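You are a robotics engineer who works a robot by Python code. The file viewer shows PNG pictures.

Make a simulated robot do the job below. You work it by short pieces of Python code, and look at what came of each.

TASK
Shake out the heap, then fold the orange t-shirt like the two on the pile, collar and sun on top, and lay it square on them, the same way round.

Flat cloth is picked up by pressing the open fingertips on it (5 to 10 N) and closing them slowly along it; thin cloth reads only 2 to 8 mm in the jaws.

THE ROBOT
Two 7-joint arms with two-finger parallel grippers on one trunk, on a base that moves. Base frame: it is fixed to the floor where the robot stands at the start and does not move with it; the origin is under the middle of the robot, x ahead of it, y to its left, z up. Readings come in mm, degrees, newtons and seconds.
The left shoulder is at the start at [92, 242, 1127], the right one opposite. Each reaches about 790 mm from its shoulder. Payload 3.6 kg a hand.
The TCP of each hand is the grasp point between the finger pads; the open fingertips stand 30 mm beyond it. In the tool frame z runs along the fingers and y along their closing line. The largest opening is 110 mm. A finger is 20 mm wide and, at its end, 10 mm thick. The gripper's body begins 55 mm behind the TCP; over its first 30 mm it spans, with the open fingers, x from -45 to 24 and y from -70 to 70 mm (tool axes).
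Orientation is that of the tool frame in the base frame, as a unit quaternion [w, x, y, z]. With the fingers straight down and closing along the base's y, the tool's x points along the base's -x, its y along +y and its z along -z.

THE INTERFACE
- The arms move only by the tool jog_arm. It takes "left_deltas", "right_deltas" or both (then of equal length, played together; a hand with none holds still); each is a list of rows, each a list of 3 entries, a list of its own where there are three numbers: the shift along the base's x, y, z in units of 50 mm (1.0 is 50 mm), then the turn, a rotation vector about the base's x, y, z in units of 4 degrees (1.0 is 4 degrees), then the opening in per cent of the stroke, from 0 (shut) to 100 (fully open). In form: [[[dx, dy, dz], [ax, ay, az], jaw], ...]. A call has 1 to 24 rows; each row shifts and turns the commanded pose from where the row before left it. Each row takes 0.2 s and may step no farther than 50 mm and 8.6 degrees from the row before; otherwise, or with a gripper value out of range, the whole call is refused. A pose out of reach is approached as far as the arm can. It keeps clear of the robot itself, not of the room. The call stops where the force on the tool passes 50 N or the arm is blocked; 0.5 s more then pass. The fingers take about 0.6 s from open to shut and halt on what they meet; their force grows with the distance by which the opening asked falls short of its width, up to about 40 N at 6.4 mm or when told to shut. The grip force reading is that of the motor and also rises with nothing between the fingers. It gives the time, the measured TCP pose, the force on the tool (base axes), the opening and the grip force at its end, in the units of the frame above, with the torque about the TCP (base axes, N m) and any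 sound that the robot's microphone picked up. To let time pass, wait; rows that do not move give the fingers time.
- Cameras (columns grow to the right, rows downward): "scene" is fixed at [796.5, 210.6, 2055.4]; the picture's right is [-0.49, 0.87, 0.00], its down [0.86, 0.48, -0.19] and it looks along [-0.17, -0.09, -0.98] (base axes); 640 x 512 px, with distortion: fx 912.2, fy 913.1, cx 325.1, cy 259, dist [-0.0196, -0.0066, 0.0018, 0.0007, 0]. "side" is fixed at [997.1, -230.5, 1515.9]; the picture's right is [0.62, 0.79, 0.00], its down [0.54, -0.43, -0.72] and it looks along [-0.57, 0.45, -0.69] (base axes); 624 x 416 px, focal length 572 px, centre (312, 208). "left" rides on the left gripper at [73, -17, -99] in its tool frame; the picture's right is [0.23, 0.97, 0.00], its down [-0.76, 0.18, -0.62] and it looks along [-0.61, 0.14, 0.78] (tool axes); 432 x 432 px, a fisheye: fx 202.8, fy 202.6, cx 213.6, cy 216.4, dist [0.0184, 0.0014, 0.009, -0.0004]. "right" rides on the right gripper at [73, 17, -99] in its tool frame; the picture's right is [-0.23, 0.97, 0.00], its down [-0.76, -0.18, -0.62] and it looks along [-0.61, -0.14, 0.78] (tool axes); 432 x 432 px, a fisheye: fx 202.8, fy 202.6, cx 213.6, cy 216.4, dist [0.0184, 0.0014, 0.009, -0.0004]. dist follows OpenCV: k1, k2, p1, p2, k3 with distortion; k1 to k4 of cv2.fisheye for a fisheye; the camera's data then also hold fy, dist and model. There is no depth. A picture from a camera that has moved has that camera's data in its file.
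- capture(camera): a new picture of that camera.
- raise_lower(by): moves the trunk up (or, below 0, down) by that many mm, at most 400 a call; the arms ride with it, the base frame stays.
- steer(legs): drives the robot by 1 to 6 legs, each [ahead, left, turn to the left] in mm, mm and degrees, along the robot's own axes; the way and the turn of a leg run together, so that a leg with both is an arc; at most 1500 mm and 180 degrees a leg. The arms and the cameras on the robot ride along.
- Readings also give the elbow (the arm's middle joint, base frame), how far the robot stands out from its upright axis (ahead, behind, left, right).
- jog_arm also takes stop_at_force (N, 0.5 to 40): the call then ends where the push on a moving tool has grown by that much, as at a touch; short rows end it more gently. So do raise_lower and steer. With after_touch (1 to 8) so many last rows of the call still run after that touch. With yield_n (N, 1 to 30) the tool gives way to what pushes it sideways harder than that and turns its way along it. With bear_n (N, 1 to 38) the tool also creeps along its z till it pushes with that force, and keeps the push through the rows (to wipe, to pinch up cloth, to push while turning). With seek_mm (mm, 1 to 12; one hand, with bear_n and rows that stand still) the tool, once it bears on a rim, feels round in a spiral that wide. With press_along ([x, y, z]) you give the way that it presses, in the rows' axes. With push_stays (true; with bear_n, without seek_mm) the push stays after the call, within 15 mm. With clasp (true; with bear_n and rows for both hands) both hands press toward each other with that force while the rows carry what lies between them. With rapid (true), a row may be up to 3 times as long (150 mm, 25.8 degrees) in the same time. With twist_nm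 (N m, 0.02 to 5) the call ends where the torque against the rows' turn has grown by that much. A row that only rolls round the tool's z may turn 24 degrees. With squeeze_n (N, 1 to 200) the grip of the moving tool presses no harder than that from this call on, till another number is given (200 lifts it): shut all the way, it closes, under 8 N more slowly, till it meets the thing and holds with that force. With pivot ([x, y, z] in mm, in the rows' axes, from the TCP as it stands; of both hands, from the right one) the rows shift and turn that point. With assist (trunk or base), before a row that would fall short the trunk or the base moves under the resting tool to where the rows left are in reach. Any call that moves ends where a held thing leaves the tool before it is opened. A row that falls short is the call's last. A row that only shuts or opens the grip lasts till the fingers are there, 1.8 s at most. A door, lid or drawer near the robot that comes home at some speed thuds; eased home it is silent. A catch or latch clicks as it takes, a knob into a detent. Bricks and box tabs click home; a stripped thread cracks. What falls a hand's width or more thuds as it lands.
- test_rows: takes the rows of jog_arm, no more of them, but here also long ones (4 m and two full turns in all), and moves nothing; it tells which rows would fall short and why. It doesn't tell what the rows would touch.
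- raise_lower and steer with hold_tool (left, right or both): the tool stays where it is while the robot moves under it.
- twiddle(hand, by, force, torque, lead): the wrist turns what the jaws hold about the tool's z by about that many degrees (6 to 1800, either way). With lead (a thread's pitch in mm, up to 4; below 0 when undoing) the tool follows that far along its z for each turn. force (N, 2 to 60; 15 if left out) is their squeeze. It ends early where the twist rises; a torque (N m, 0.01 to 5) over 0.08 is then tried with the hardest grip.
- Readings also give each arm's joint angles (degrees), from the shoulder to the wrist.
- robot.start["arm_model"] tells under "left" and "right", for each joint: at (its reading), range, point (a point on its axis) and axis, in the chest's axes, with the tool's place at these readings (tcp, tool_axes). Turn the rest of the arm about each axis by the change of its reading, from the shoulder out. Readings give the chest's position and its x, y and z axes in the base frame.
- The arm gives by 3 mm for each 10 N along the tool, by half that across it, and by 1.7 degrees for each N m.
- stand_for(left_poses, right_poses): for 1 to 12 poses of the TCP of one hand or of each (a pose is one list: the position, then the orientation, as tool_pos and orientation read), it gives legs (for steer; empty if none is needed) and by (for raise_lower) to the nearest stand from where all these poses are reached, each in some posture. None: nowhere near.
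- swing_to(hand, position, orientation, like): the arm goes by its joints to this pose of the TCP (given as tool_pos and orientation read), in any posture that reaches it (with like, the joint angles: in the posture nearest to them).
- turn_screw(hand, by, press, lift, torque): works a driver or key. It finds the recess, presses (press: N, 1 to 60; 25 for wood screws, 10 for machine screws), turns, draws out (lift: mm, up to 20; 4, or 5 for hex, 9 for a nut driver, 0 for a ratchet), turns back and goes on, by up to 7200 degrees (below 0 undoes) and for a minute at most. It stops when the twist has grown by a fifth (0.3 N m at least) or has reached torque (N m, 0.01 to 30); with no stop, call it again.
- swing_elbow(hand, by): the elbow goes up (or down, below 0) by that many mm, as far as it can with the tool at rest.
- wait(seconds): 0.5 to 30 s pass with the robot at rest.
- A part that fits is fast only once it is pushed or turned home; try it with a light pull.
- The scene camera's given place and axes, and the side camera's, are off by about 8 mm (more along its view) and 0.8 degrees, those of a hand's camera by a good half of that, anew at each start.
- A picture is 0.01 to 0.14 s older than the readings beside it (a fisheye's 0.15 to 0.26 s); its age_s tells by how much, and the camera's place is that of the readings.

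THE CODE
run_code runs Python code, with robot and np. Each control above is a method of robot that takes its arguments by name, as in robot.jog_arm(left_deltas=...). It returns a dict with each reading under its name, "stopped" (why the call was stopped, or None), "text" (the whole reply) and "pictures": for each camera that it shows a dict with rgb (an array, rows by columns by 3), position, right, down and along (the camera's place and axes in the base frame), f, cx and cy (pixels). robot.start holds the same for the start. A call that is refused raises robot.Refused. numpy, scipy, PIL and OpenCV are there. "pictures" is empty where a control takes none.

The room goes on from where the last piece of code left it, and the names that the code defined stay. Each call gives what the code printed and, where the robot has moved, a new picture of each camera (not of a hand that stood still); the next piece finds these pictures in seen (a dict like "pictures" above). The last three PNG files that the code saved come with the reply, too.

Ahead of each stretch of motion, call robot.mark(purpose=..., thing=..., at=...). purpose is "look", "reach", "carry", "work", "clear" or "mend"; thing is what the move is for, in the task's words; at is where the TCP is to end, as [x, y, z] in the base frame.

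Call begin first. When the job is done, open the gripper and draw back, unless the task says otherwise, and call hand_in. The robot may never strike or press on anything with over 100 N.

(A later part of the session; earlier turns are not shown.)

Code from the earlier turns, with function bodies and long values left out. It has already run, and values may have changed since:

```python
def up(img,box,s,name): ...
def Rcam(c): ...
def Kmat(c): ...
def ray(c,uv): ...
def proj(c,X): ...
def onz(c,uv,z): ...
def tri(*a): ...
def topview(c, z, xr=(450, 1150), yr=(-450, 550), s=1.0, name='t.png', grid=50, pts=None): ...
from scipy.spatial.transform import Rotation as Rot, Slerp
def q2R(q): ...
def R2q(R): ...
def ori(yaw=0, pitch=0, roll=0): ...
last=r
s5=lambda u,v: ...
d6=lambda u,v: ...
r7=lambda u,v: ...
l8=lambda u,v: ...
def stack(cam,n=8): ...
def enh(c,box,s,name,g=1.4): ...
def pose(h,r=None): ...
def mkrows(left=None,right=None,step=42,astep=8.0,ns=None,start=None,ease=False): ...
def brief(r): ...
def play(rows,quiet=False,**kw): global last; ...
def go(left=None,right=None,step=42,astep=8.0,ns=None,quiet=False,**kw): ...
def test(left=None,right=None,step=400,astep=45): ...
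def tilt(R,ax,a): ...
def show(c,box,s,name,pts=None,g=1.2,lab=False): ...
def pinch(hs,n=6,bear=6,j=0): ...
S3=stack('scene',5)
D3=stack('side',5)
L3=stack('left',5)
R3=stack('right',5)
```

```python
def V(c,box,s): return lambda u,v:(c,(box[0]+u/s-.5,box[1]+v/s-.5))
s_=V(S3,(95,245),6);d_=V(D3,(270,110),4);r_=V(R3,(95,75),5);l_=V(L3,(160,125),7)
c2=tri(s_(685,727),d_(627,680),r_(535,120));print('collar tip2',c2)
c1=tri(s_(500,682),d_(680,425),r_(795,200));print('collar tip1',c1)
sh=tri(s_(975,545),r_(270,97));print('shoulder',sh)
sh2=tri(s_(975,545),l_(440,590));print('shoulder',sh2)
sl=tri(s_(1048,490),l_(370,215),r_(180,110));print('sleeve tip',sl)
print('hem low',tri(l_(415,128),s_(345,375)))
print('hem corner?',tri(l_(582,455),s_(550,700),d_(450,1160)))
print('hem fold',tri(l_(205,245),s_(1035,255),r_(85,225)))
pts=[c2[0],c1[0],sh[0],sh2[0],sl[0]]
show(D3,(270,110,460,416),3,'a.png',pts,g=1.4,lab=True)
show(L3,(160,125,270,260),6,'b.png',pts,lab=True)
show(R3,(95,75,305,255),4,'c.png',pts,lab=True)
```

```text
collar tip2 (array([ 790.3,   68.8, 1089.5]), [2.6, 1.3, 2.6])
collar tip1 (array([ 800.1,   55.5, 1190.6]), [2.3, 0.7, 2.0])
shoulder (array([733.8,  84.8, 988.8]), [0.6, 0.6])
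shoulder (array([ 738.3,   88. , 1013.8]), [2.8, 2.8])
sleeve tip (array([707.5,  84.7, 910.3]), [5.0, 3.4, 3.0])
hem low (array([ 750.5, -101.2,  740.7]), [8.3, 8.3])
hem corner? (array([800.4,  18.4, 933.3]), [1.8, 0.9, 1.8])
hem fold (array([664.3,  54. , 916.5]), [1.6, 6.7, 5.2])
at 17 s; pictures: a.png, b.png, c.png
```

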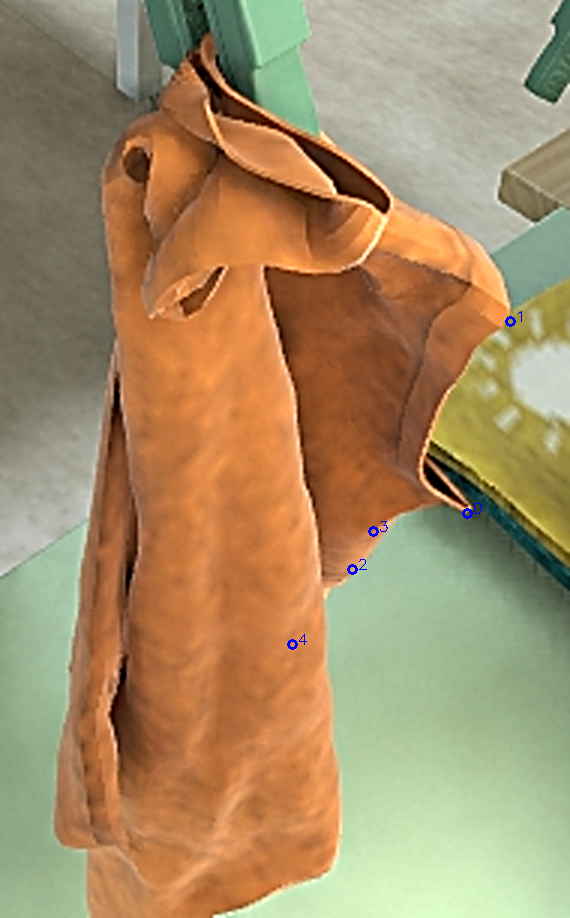

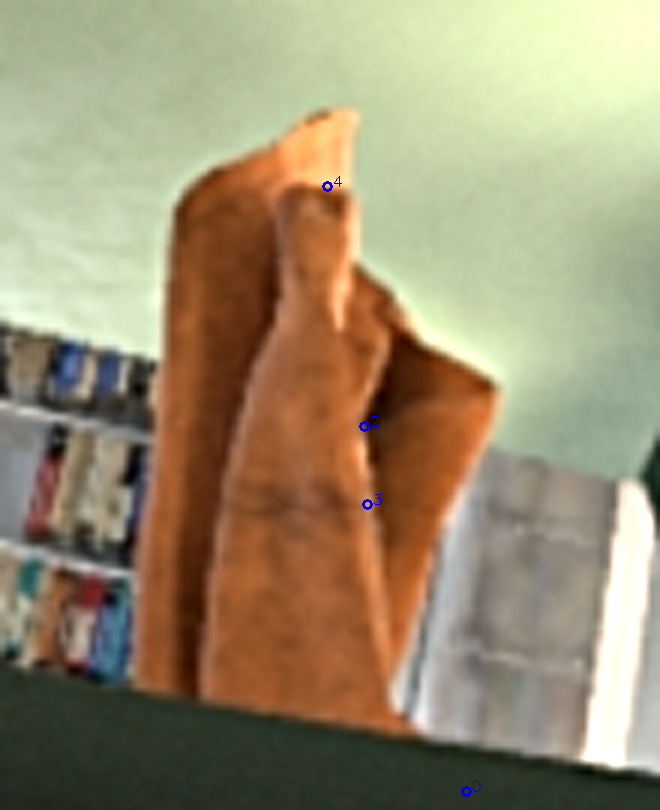

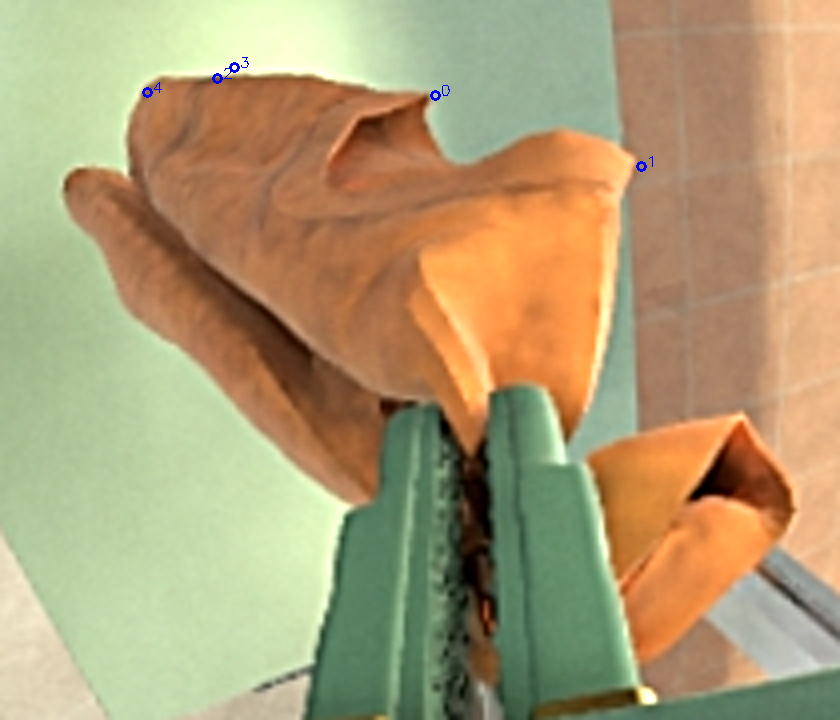

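```python
from scipy.optimize import least_squares
AM=robot.start['arm_model']
def chest(r=None):
    r=r or last
    return np.array(r['chest position'],float),np.array(r['chest axes'],float).T
def fk(h,q,ch=None):
    m=AM[h]; c,A=ch or chest(); R=np.eye(3); t=np.zeros(3); pts=[]
    for i in range(7):
        p=np.array(m['point'][i]); a=np.array(m['axis'][i]); a=a/np.linalg.norm(a)
        pts.append(c+A@(R@p+t))
        Ri=Rot.from_rotvec(a*np.radians(q[i]-m['at'][i])).as_matrix()
        t=t+R@(p-Ri@p); R=R@Ri
    return c+A@(R@np.array(m['tcp'])+t), Rot.from_matrix(A@R@np.array(m['tool_axes']).T), np.array(pts)
for h in ('left','right'):
    p,R,pts=fk(h,last[h+'_joint angles']); print(p,pose(h)[0],np.degrees((R*pose(h)[1].inv()).magnitude()),pts[[1,3,5]].round())
def ik(h,p,R,q0,ch=None,w=0.02):
    rg=np.array(AM[h]['range']); mid=rg.mean(1); hw=(rg[:,1]-rg[:,0])/2
    def f(q):
        a,B,_=fk(h,q,ch)
        return np.r_[a-p,np.degrees((B*R.inv()).as_rotvec())*3,3*((q-mid)/hw)**4*w*30]
    s=least_squares(f,np.clip(q0,rg[:,0]+.1,rg[:,1]-.1),bounds=(rg[:,0],rg[:,1]),max_nfev=60)
    return s.x.round(0),round(float(np.linalg.norm(s.fun[:6])),1),fk(h,s.x,ch)[2][3].round()
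def frame(z,y):
    z=np.array(z,float);z/=np.linalg.norm(z);y=np.array(y,float);y=y-z*(y@z);y/=np.linalg.norm(y)
    return Rot.from_matrix(np.c_[np.cross(y,z),y,z])
for az in (-30,-15,0,15,30,45):
  for dn in (15,35,50):
    a=np.radians(az);d=np.radians(dn)
    R=frame([np.sin(a)*np.cos(d),-np.cos(a)*np.cos(d),-np.sin(d)],[np.cos(a),np.sin(a),0])
    print(az,dn,ik('left',np.array([740,40,1090.]),R,last['left_joint angles']))
```

```text
[ 680.55225171  305.50576466 1089.33201544] [ 681.   305.1 1089. ] 0.12950305268941614 [[ 322.  203. 1127.]
 [ 430.  497. 1111.]
 [ 678.  421. 1240.]]
[ 725.25996759   16.12686967 1257.5767014 ] [ 725.6   16.2 1256.8] 0.1158402953202137 [[ 325. -280. 1127.]
 [ 540. -244. 1352.]
 [ 648.   13. 1431.]]
-30 15 (array([  69.,   15.,  -22.,   77.,  164., -133.,   -7.]), 4.1, array([593., 273., 986.]))
-30 35 (array([  85.,   25.,  -46.,   79.,  163., -125.,  -15.]), 0.0, array([ 607.,  317., 1061.]))
-30 50 (array([  96.,   27.,  -59.,   81.,  159., -122.,  -16.]), 0.0, array([ 611.,  325., 1112.]))
-15 15 (array([  64.,   20.,  -21.,   90.,  148., -112.,  -11.]), 0.0, array([572., 303., 966.]))
-15 35 (array([  78.,   28.,  -39.,   91.,  147., -112.,   -8.]), 0.0, array([ 591.,  336., 1035.]))
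-15 50 (array([  92.,   31.,  -54.,   90.,  147., -113.,   -5.]), 0.0, array([ 600.,  344., 1095.]))
0 15 (array([ 62.,  32., -29., 103., 133., -83., -15.]), 0.0, array([546., 359., 973.]))
0 35 (array([ 78.,  36., -43., 102., 133., -93.,  -3.]), 0.0, array([ 572.,  372., 1042.]))
0 50 (array([  90.,   34.,  -53.,   99.,  135., -103.,    6.]), 0.0, array([ 590.,  362., 1090.]))
15 15 (array([ 61.,  41., -34., 115., 114., -63.,  -5.]), 0.0, array([525., 395., 984.]))
15 35 (array([ 83.,  44., -52., 112., 119., -75.,   9.]), 0.0, array([ 555.,  404., 1068.]))
15 50 (array([ 93.,  38., -58., 107., 124., -93.,  20.]), 0.0, array([ 580.,  380., 1101.]))
30 15 (array([ 77.,  53., -58., 126.,  82., -39.,  22.]), 0.0, array([ 514.,  441., 1054.]))
30 35 (array([ 87.,  47., -58., 121., 101., -70.,  31.]), 0.0, array([ 549.,  415., 1084.]))
30 50 (array([ 99.,  41., -65., 114., 114., -86.,  38.]), 0.0, array([ 573.,  392., 1126.]))
45 15 (array([ 69.,  47., -50., 134.,  58., -59.,  54.]), 0.0, array([ 523.,  419., 1021.]))
45 35 (array([ 93.,  46., -65., 127.,  86., -74.,  58.]), 0.0, array([ 554.,  413., 1104.]))
45 50 (array([104.,  41., -72., 119., 105., -87.,  59.]), 0.0, array([ 573.,  390., 1148.]))
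at 17 s; pictures: none, as the robot has not moved
```

```python
def side(az,dn):
    a=np.radians(az);d=np.radians(dn)
    return frame([np.sin(a)*np.cos(d),-np.cos(a)*np.cos(d),-np.sin(d)],[np.cos(a),np.sin(a),0])
pR,RR=pose('right'); RR2=Rot.from_euler('z',70,degrees=True)*RR
tR=np.array([790,0,1310.])-30*RR2.apply([0,0,1])
RL=side(12,12); pre=np.array([731,34,1113.])-135*RL.apply([0,0,1])
mv=dict(right=[((pose('right')[0]+tR)/2,Rot.from_euler('z',35,degrees=True)*RR,0),(tR,RR2,0)],left=[((690,230,1110),side(12,38),70),(pre,RL,60)])
print(tR,pre)
print(robot.test_rows(**{k+'_deltas':v for k,v in mkrows(**mv,astep=6).items()})['text'])
```

```text
[ 786.20109082  -11.64104014 1337.3871224 ] [ 703.54527659  163.16431839 1141.06807826]
right hand would fall short: row 12 (row 12: joint 7 at its end (1 is at the shoulder); short by 8.0 mm and 5.0 degrees; the last pose is in reach with the trunk moved by 50.0 mm; with assist the robot looks for a place from which the rows are in reach)
at 17 s; pictures: scene, side
```

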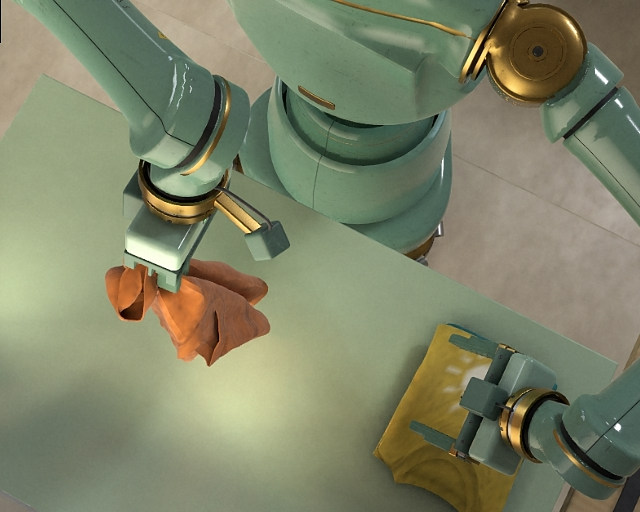

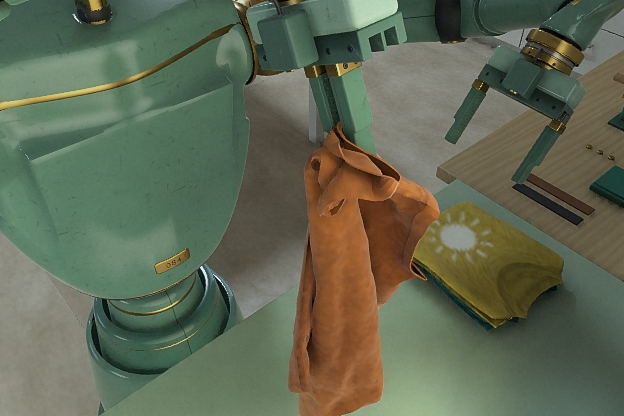

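```python
RR2=Rot.from_euler('z',60,degrees=True)*RR
tR=np.array([780,-5,1305.])-30*RR2.apply([0,0,1])
RL=side(4,10); gp=np.array([780-52,-5+44,1305-197.]); pre=gp-120*RL.apply([0,0,1])
mv=dict(right=[((pose('right')[0]+tR)/2,Rot.from_euler('z',30,degrees=True)*RR,0),(tR,RR2,0)],left=[((700,230,1105),side(8,36),70),(pre,RL,60)])
t=robot.test_rows(**{k+'_deltas':v for k,v in mkrows(**mv,astep=6).items()})['text'];print(t)
if t.startswith('every'):
    robot.mark(purpose="reach",thing="orange t-shirt (second shoulder)",at=gp.tolist())
    go(**mv,astep=6)
```

```text
every row is in reach
t 19.6 stopped None
left [720.2, 156.6, 1129.1] z [ 0.06 -0.98 -0.17] y [ 1.    0.07 -0.  ] F [-0.2, -0.4, 0.0] open 66.2 grip 0.1 q [62.0, 57.1, -29.9, 105.0, 157.7, -76.0, -30.0] elb [476.0, 458.0, 1031.1]
right [775.0, -16.4, 1332.5] z [ 0.2   0.36 -0.91] y [0.33 0.85 0.41] F [0.0, 0.2, -0.6] open 6.3 grip 33.1 q [145.5, -3.5, -95.1, 32.3, -92.1, 122.0, -154.0] elb [549.1, -231.1, 1340.9]
left joints allow a turn about the tool's z of: [210.0, -210.0] | right joints allow a turn about the tool's z of: [330.0, -10.0] | trunk travel left (down, up): [-244.0, 519.0] | robot x, y, heading: [233.0, -40.7, 0.3] | chest position: [304.0, -38.7, 1131.5]
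at 20 s; pictures: scene, right, left, side
```

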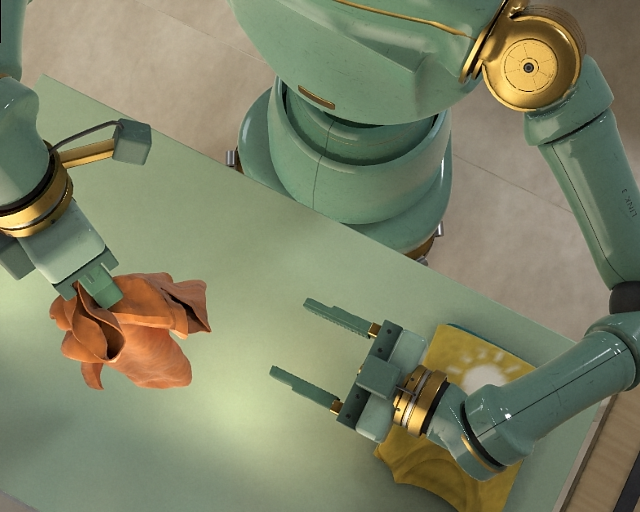

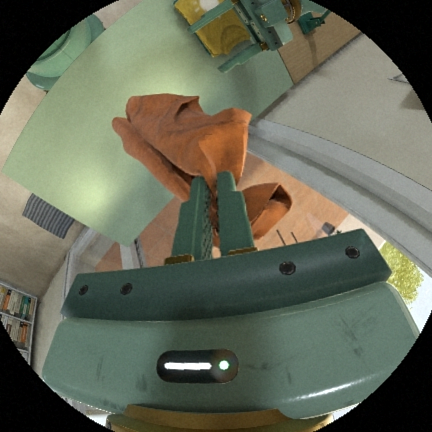

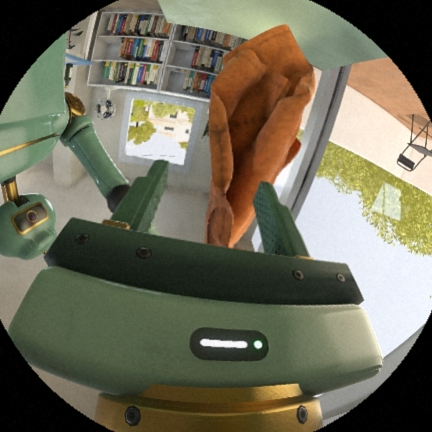

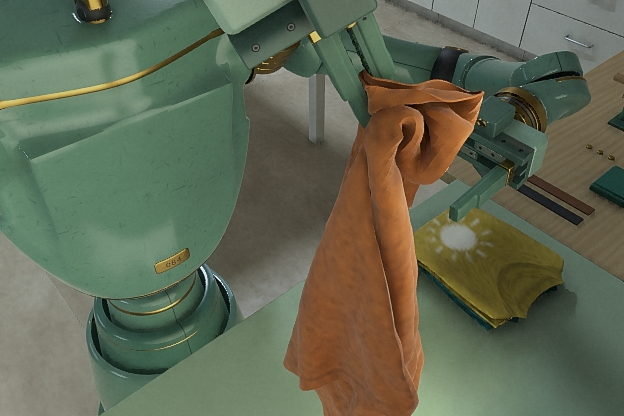

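```python
S4=stack('scene',3);L4=stack('left',3);R4=stack('right',3);D4=stack('side',2)
show(S4,(40,255,230,400),6,'a.png',[gp])
show(L4,(170,15,330,255),5,'b.png',[gp])
show(R4,(100,40,300,220),5,'c.png',[gp])
```

```text
at 21 s; pictures: a.png, b.png, c.png
```

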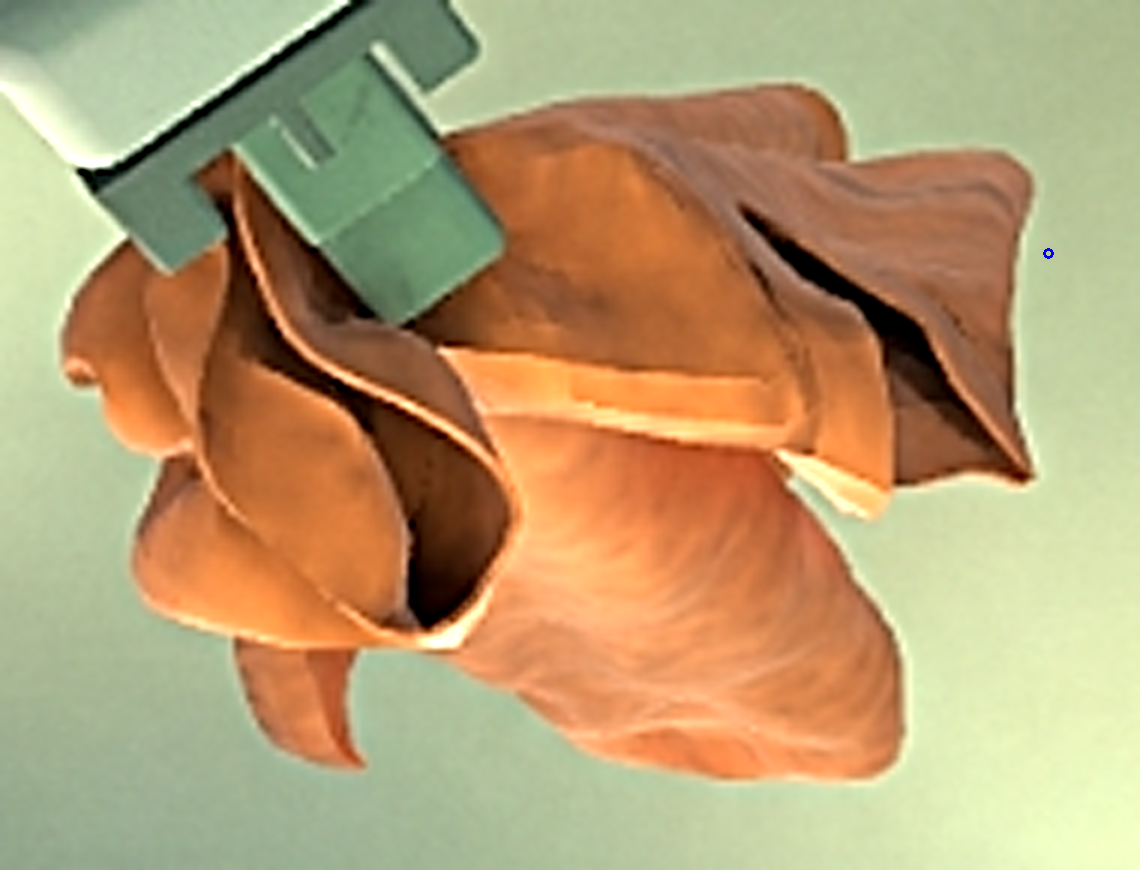

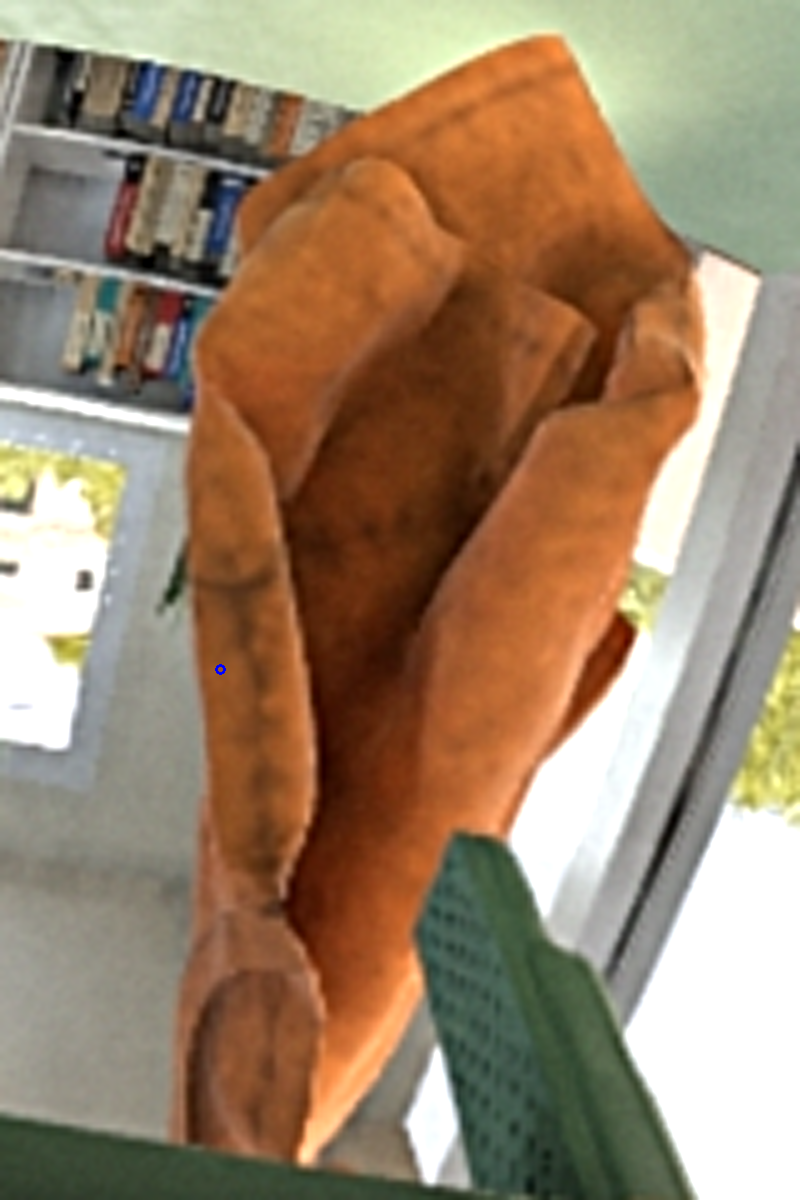

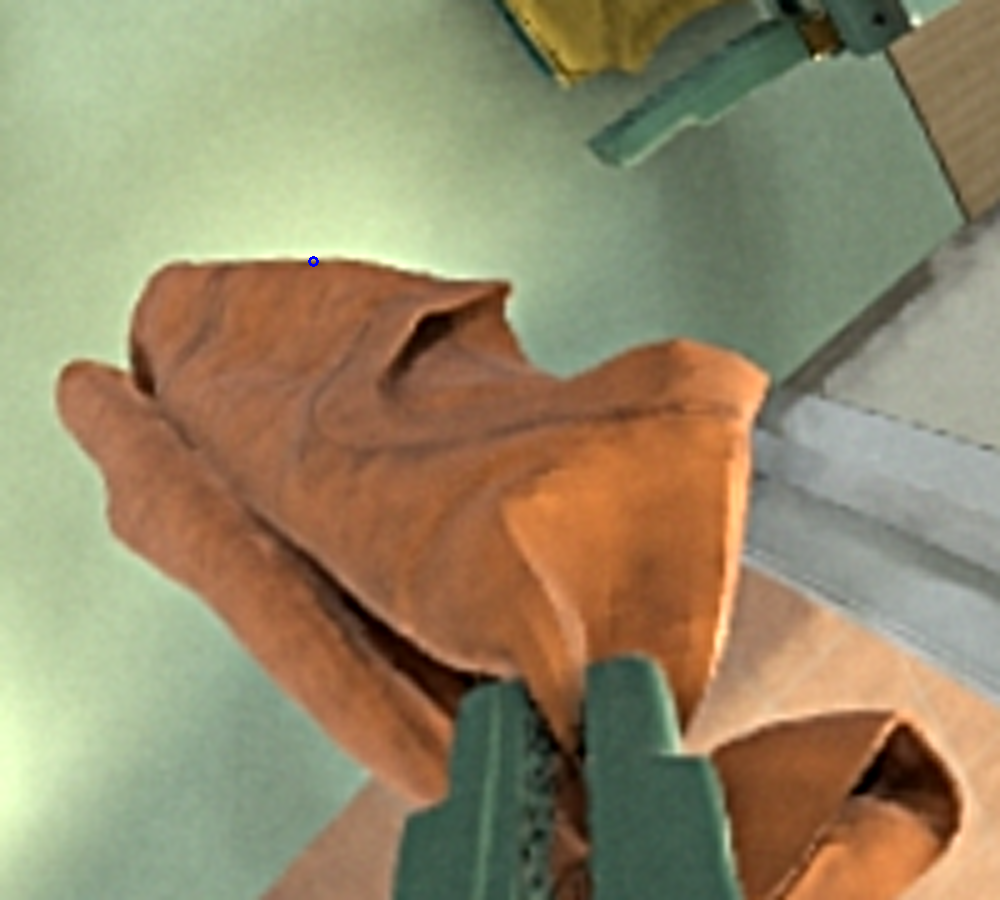

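```python
s_=V(S4,(40,255),6);r_=V(R4,(100,40),5);l_=V(L4,(170,15),5)
a=tri(s_(1030,480),l_(265,970),r_(510,283));b=tri(s_(1020,205),l_(240,585),r_(228,265));print(a,b)
print(tri(s_(1030,480),l_(265,970)),tri(s_(1020,205),l_(240,585)))
print(tri(l_(265,970),r_(510,283)),tri(l_(240,585),r_(228,265)))
# left fingertips seen by scene/right for offset
pL,RL_=pose('left')
for sg in (1,-1):
    t=pL+RL_.apply([0,sg*38,30]); print(t,proj(S4,t),proj(R4,t))
show(S4,(250,280,400,420),5,'a.png',[pL+RL_.apply([0,38,30]),pL+RL_.apply([0,-38,30])])
show(R4,(190,0,310,100),6,'b.png',[pL+RL_.apply([0,38,30]),pL+RL_.apply([0,-38,30])])
```

```text
(array([ 757.8,   64.8, 1168.4]), [8.0, 7.8, 0.8]) (array([ 721.4,   24.4, 1088.1]), [1.9, 8.5, 8.9])
(array([ 758.1,   64.2, 1168.5]), [7.9, 7.9]) (array([ 725.5,   27.2, 1089.5]), [4.0, 4.0])
(array([ 753.6,   63.2, 1170.5]), [3.6, 3.6]) (array([ 721.5,   22.5, 1088.7]), [8.6, 8.6])
[ 760.0606373   129.63814993 1123.79074067] [[273.15362228 364.82528545]] [[223.60269852  73.03150607]]
[ 684.22987629  124.57951478 1124.1161535 ] [[305.45874829 297.91221833]] [[193.04634254  34.21270682]]
at 21 s; pictures: a.png, b.png
```

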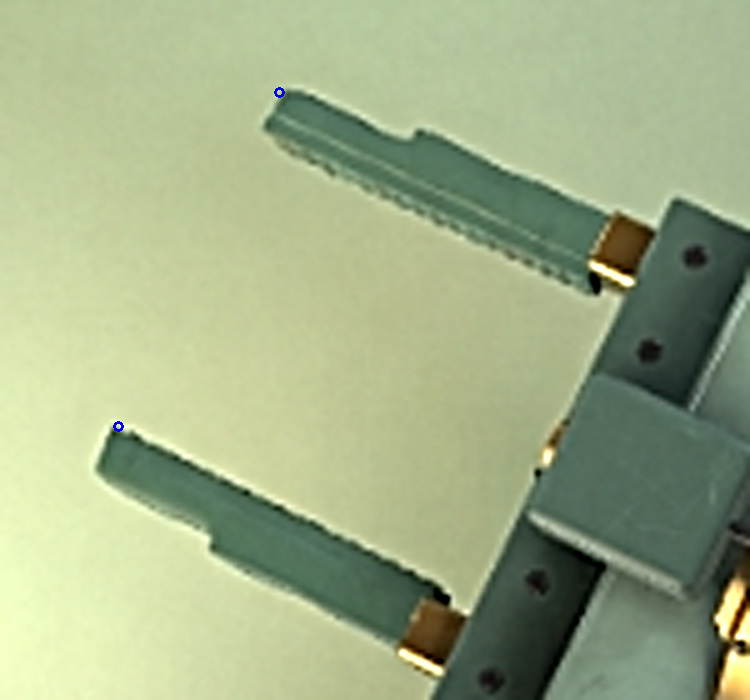

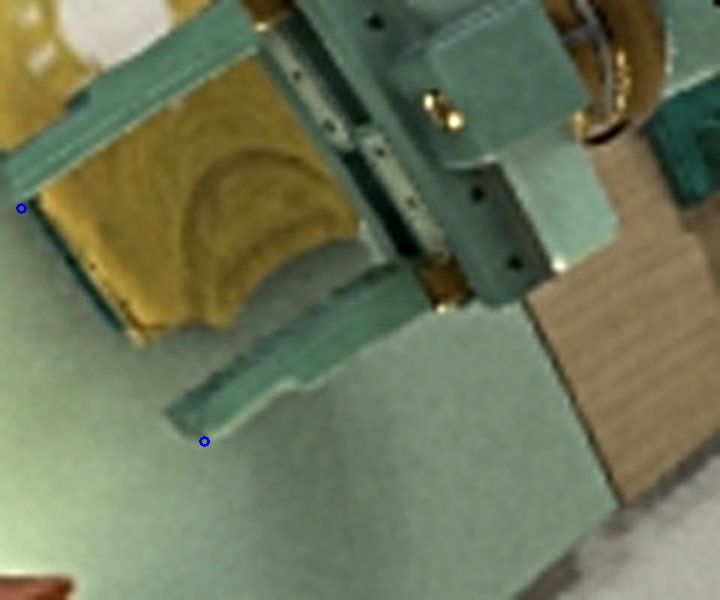

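```python
RL=side(14,6); zL=RL.apply([0,0,1]); seam=np.array([731,36,1108.]); g=seam-7*zL
robot.mark(purpose="reach",thing="orange t-shirt (second shoulder)",at=g.tolist())
go(left=[(g-55*zL,RL,50),(g,None,48),(None,None,0),(None,None,0)],step=28,ns=[0,3,3,1])
```

```text
t 24.4 stopped None
left [728.5, 42.2, 1108.6] z [ 0.24 -0.96 -0.1 ] y [ 0.97  0.24 -0.  ] F [-0.4, 0.1, -0.1] open 2.2 grip 36.7 q [60.7, 45.6, -37.2, 117.7, 119.5, -48.1, -16.8] elb [510.0, 414.9, 993.9]
right [774.7, -15.8, 1332.4] z [ 0.2   0.36 -0.91] y [0.33 0.85 0.41] F [0.0, -0.1, -0.1] open 6.3 grip 33.1 q [145.6, -3.6, -95.1, 32.3, -92.2, 122.1, -153.8] elb [549.1, -229.9, 1341.0]
left joints allow a turn about the tool's z of: [170.0, -230.0] | trunk travel left (down, up): [-244.0, 519.0] | robot x, y, heading: [233.0, -40.8, 0.3] | chest position: [304.4, -38.6, 1131.1]
at 24 s; pictures: scene, left, side
```

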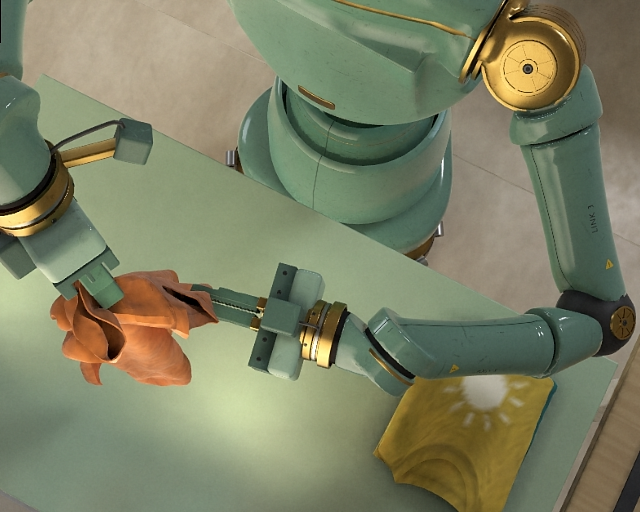

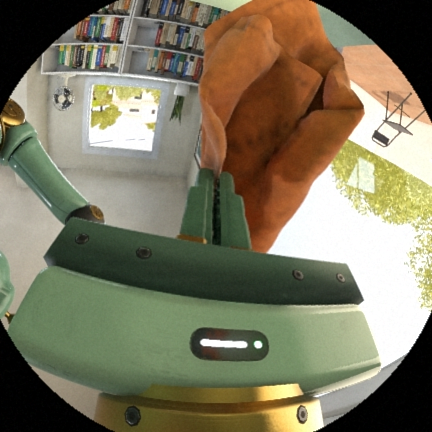

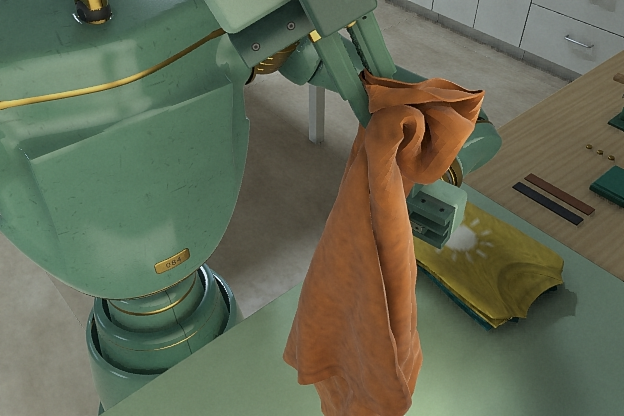

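```python
def T(tip,R,j=None): return (np.array(tip,float)-30*R.apply([0,0,1]),R,j)
def tipof(h): p,R=pose(h); return p+30*R.apply([0,0,1])
def mid(Ra,Rb,t=.5): return Slerp([0,1],Rot.concatenate([Ra,Rb]))([t])[0]
RLh=ori(-90,40,-10);RRh=ori(-90,40,20)
mv=dict(left=[T((775,55,1190),mid(pose('left')[1],RLh),0),T((820,55,1270),RLh,0)],right=[T((800,-80,1300),mid(pose('right')[1],RRh),0),T((820,-145,1270),RRh,0)])
t=robot.test_rows(**{k+'_deltas':v for k,v in mkrows(**mv,astep=7).items()})['text'];print(t)
if t.startswith('every'):
    robot.mark(purpose="work",thing="orange t-shirt (spread and shake out)",at=[800,50,1293])
    go(**mv,astep=7)
    print(tipof('left'),tipof('right'))
```

```text
every row is in reach
t 30.5 stopped None
left [800.2, 59.4, 1293.2] z [ 0.65 -0.13 -0.75] y [0.76 0.11 0.64] F [-0.1, -0.1, -0.3] open 2.2 grip 37.2 q [130.7, 23.7, -71.6, 83.7, 121.7, -117.9, 13.4] elb [576.0, 305.0, 1278.9]
right [799.5, -153.8, 1292.6] z [ 0.64  0.27 -0.72] y [ 0.77 -0.21  0.6 ] F [-0.1, 0.4, -0.2] open 6.3 grip 32.8 q [142.1, 33.3, -89.7, 88.5, -109.5, 91.9, -50.0] elb [536.1, -426.2, 1307.0]
left joints allow a turn about the tool's z of: [210.0, -190.0] | right joints allow a turn about the tool's z of: [250.0, -120.0] | trunk travel left (down, up): [-244.0, 519.0] | robot x, y, heading: [233.0, -40.8, 0.3] | chest position: [304.3, -38.8, 1131.2]
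[ 819.55923875   55.54774791 1270.608408  ] [ 818.67667173 -145.73078672 1270.98650749]
at 31 s; pictures: scene, right, left, side
```

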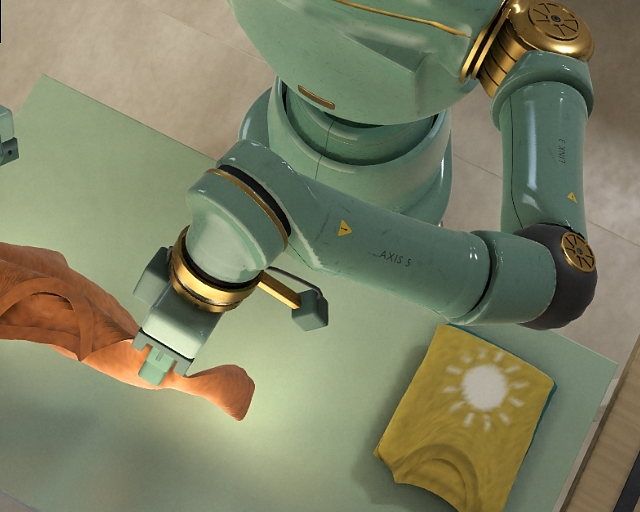

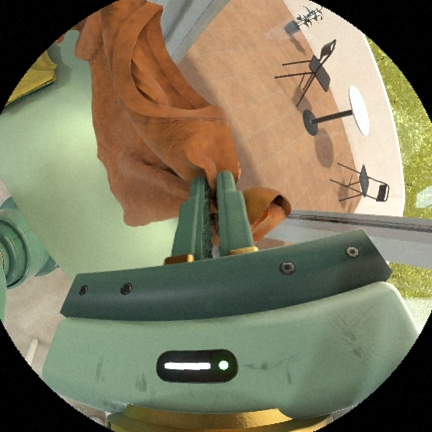

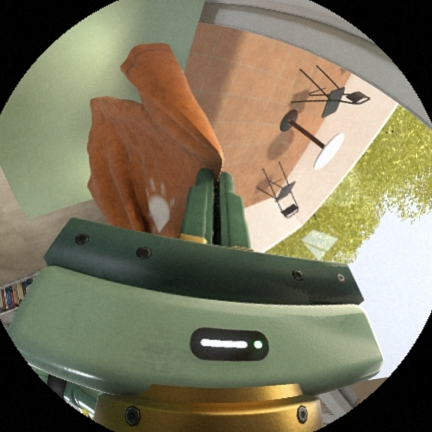

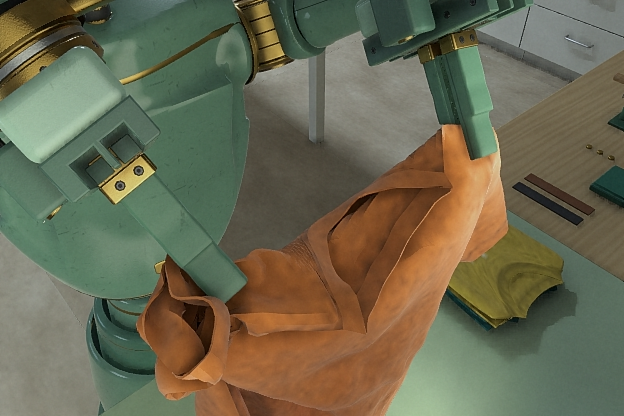

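```python
robot.mark(purpose="work",thing="orange t-shirt (spread and shake out)",at=[800,72,1293])
r=go(left=[T((820,72,1270),RLh,0)],right=[T((820,-162,1270),RRh,0)],step=5,stop_at_force=1.5)
print(tipof('left'),tipof('right'))
```

```text
t 32.3 stopped stopped in row 4 (left hand): the force on the tool changed by as much as was asked; the commanded pose now lies on the row's line, as far along as the tool got
left [800.5, 74.4, 1292.5] z [ 0.64 -0.14 -0.76] y [0.77 0.12 0.63] F [-0.1, -1.4, -0.3] open 2.2 grip 37.0 q [130.1, 26.1, -71.0, 84.9, 122.2, -117.7, 12.4] elb [573.1, 317.0, 1274.9]
right [801.2, -169.2, 1290.7] z [ 0.64  0.26 -0.72] y [ 0.77 -0.22  0.6 ] F [0.3, 1.7, 0.0] open 6.3 grip 33.0 q [142.0, 35.3, -90.0, 89.1, -109.4, 92.0, -51.3] elb [532.1, -436.1, 1303.0]
left joints allow a turn about the tool's z of: [210.0, -190.0] | right joints allow a turn about the tool's z of: [250.0, -120.0] | trunk travel left (down, up): [-244.0, 519.0] | robot x, y, heading: [233.0, -40.8, 0.3] | chest position: [304.4, -38.7, 1131.1] | stopped in row 4 (left hand): the force on the tool changed by as much as was asked; the commanded pose now lies on the row's line, as far along as the tool got
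[ 819.69525521   70.2240595  1269.82614505] [ 820.40250942 -161.2651368  1269.05972324]
at 32 s; pictures: scene, right, left, side
```

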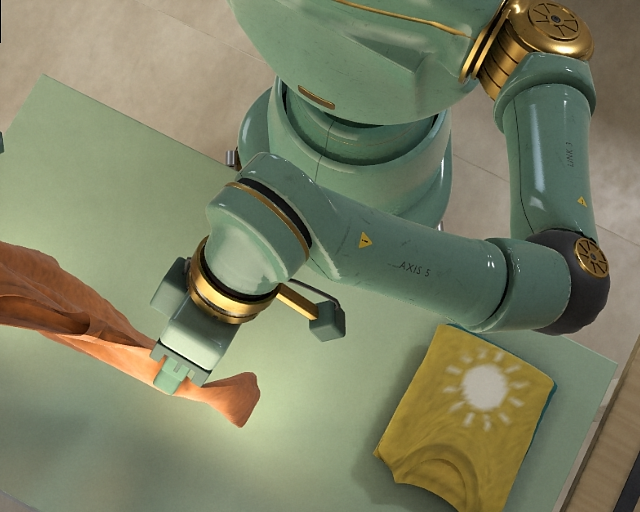

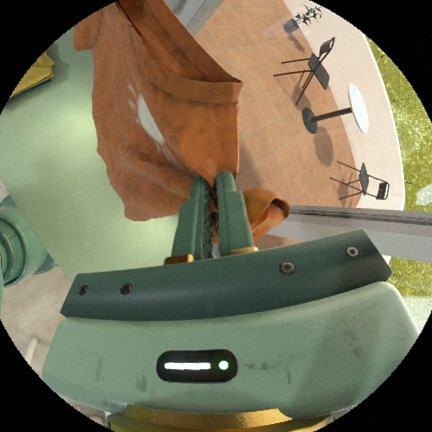

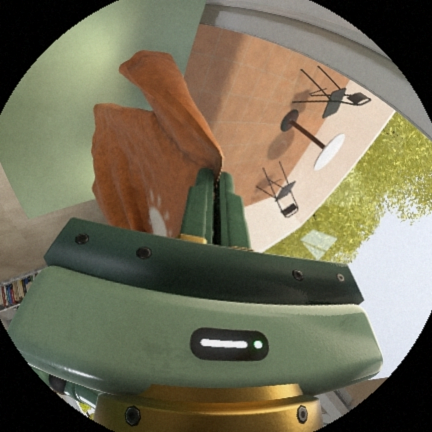

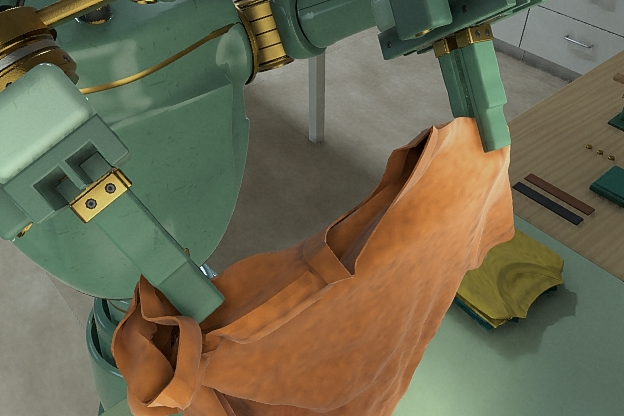

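```python
yl,yr=68,-159
def both(x,z,p,rl=-10,rr=20,j=0): return T((x,yl,z),ori(-90,p,rl),j),T((x,yr,z),ori(-90,p,rr),j)
def W(lst): 
    b=[both(*a) for a in lst]; return dict(left=[u[0] for u in b],right=[u[1] for u in b])
for pe in (30,20,10):
    lay=[(920,1260,52),(1010,1215,60),(940,1160,55),(800,1025,45),(680,900,35),(610,830,pe),(590,806,pe)]
    print(pe,robot.test_rows(**{k+'_deltas':v for k,v in mkrows(**W(lay),step=70,astep=15).items()})['text'])
```

```text
30 left hand would fall short: row 14, 15 (row 14: joint 4 at its end (1 is at the shoulder); short by 46.0 mm and 2.0 degrees; the last pose is in reach with the trunk moved by 50.0 mm; with assist the robot looks for a place from which the rows are in reach)
right hand would fall short: row 13, 14, 15 (row 13: joint 4, 5 at its end (1 is at the shoulder); short by 47.0 mm and 2.0 degrees; the last pose is in reach with the trunk moved by 50.0 mm; with assist the robot looks for a place from which the rows are in reach)
20 right hand would fall short: row 13, 14, 15 (row 13: joint 4, 5 at its end (1 is at the shoulder); short by 35.0 mm and 5.0 degrees; the last pose is in reach with the trunk moved by 50.0 mm; with assist the robot looks for a place from which the rows are in reach)
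10 every row is in reach
at 33 s; pictures: scene, side
```

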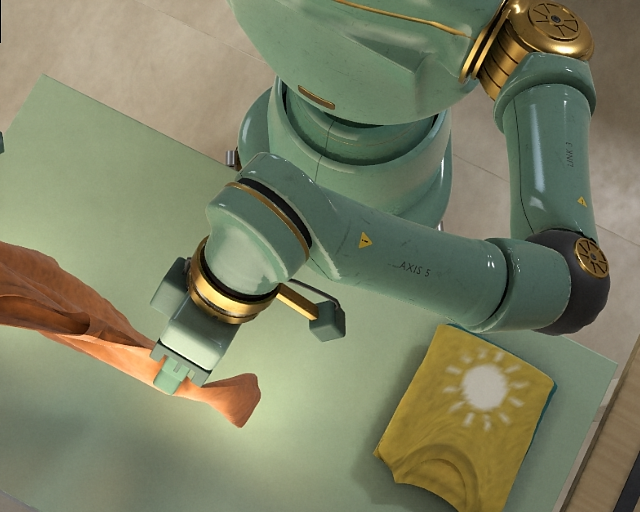

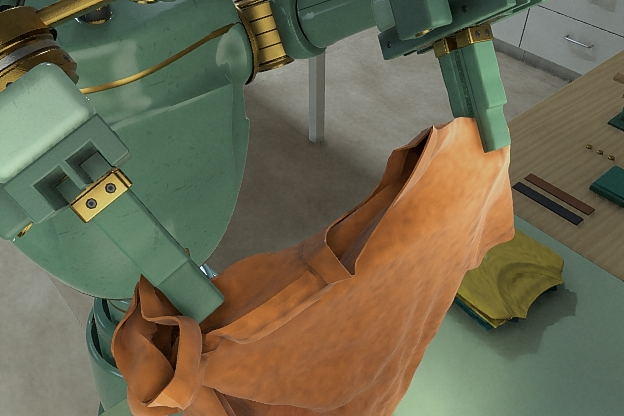

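```python
robot.mark(purpose="work",thing="orange t-shirt (shake out)",at=[984,72,1255])
sh=[(825,1272,40),(860,1345,48),(860,1345,48),(825,1255,38),(825,1255,38),(860,1345,48),(860,1345,48),(825,1255,38),(825,1255,38),(860,1345,48),(860,1345,48),(840,1265,42),(840,1265,42)]
rows=mkrows(**W(sh),step=140,astep=24)
t=robot.test_rows(**{k+'_deltas':v for k,v in rows.items()})['text'];print(t)
if t.startswith('every'):
    r=play(rows,rapid=True)
    if not r['stopped']: go(**W([(920,1255,52),(990,1242,58),(1010,1240,60)]),step=30)
```

```text
every row is in reach
t 36.9 stopped None
left [819.5, 72.7, 1287.8] z [ 0.67 -0.13 -0.73] y [0.74 0.11 0.66] F [-0.1, -0.7, -0.1] open 2.2 grip 37.3 q [126.9, 24.8, -68.7, 83.6, 116.0, -116.8, 9.9] elb [582.9, 310.8, 1263.1]
right [819.4, -166.4, 1286.6] z [ 0.67  0.25 -0.69] y [ 0.74 -0.24  0.63] F [0.3, 1.0, 0.1] open 6.3 grip 32.3 q [139.9, 34.2, -89.6, 87.9, -112.6, 89.8, -49.6] elb [541.1, -430.0, 1297.9]
left joints allow a turn about the tool's z of: [200.0, -190.0] | right joints allow a turn about the tool's z of: [250.0, -120.0] | trunk travel left (down, up): [-244.0, 519.0] | robot x, y, heading: [233.0, -40.8, 0.3] | chest position: [304.4, -38.7, 1131.1]
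t 38.8 stopped None
left [983.7, 70.2, 1254.2] z [ 0.86 -0.08 -0.5 ] y [0.5  0.15 0.85] F [0.0, -0.5, -0.3] open 2.2 grip 36.1 q [115.0, 12.4, -66.5, 56.3, 74.0, -83.2, -18.0] elb [621.0, 245.8, 1210.9]
right [984.5, -164.2, 1254.3] z [ 0.86  0.17 -0.48] y [ 0.51 -0.29  0.81] F [-0.2, 1.2, 0.5] open 5.9 grip 31.9 q [125.7, 20.6, -90.6, 60.6, -125.4, 64.7, -47.6] elb [600.9, -361.1, 1250.0]
left joints allow a turn about the tool's z of: [150.0, -220.0] | right joints allow a turn about the tool's z of: [240.0, -130.0] | trunk travel left (down, up): [-244.0, 519.0] | robot x, y, heading: [233.0, -40.8, 0.3] | chest position: [304.4, -39.0, 1131.2]
at 39 s; pictures: scene, right, left, side
```

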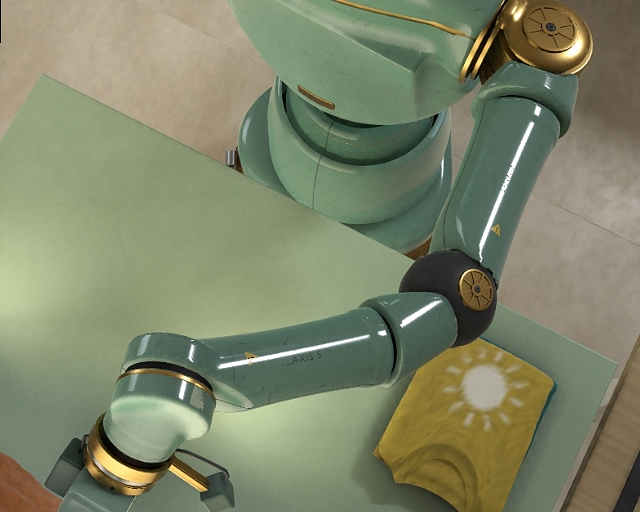

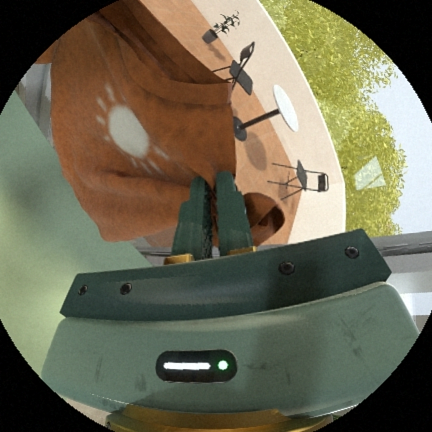

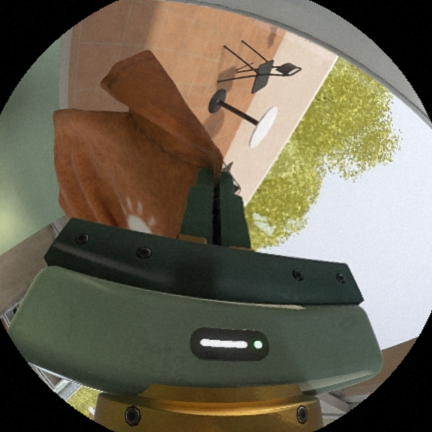

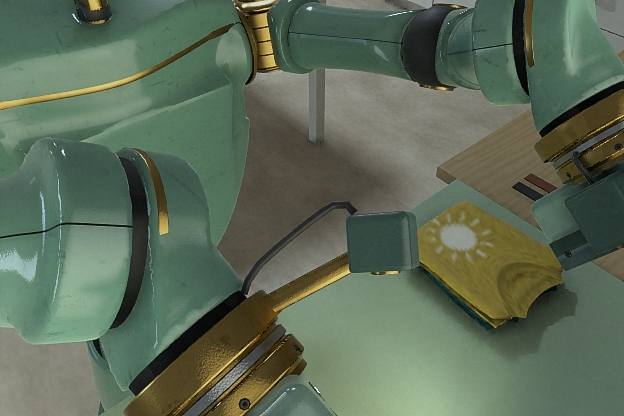

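```python
L5=robot.capture(camera='left')['pictures']['left'];R5=robot.capture(camera='right')['pictures']['right']
show(L5,(30,30,250,250),4,'a.png',g=1.6);show(R5,(10,0,300,260),4,'b.png',g=1.6)
print(tri((L5,(55,112)),(R5,(40,62))))
for z in (850,880,910): print(z,onz(L5,[(55,112),(60,210)],z).round(),onz(R5,[(104,239),(40,62),(52,120)],z).round())
```

```text
(array([ 981.8,   76.2, 1101.3]), [26.8, 26.8])
850 [[1047.  -16.  850.]
 [1033. -293.  850.]] [[1007. -201.  850.]
 [1121.  295.  850.]
 [1072.  112.  850.]]
880 [[1035.   -4.  880.]
 [1023. -262.  880.]] [[1001. -196.  880.]
 [1108.  270.  880.]
 [1062.   98.  880.]]
910 [[1024.    7.  910.]
 [1013. -231.  910.]] [[ 995. -191.  910.]
 [1094.  245.  910.]
 [1052.   84.  910.]]
at 41 s; pictures: a.png, b.png
```

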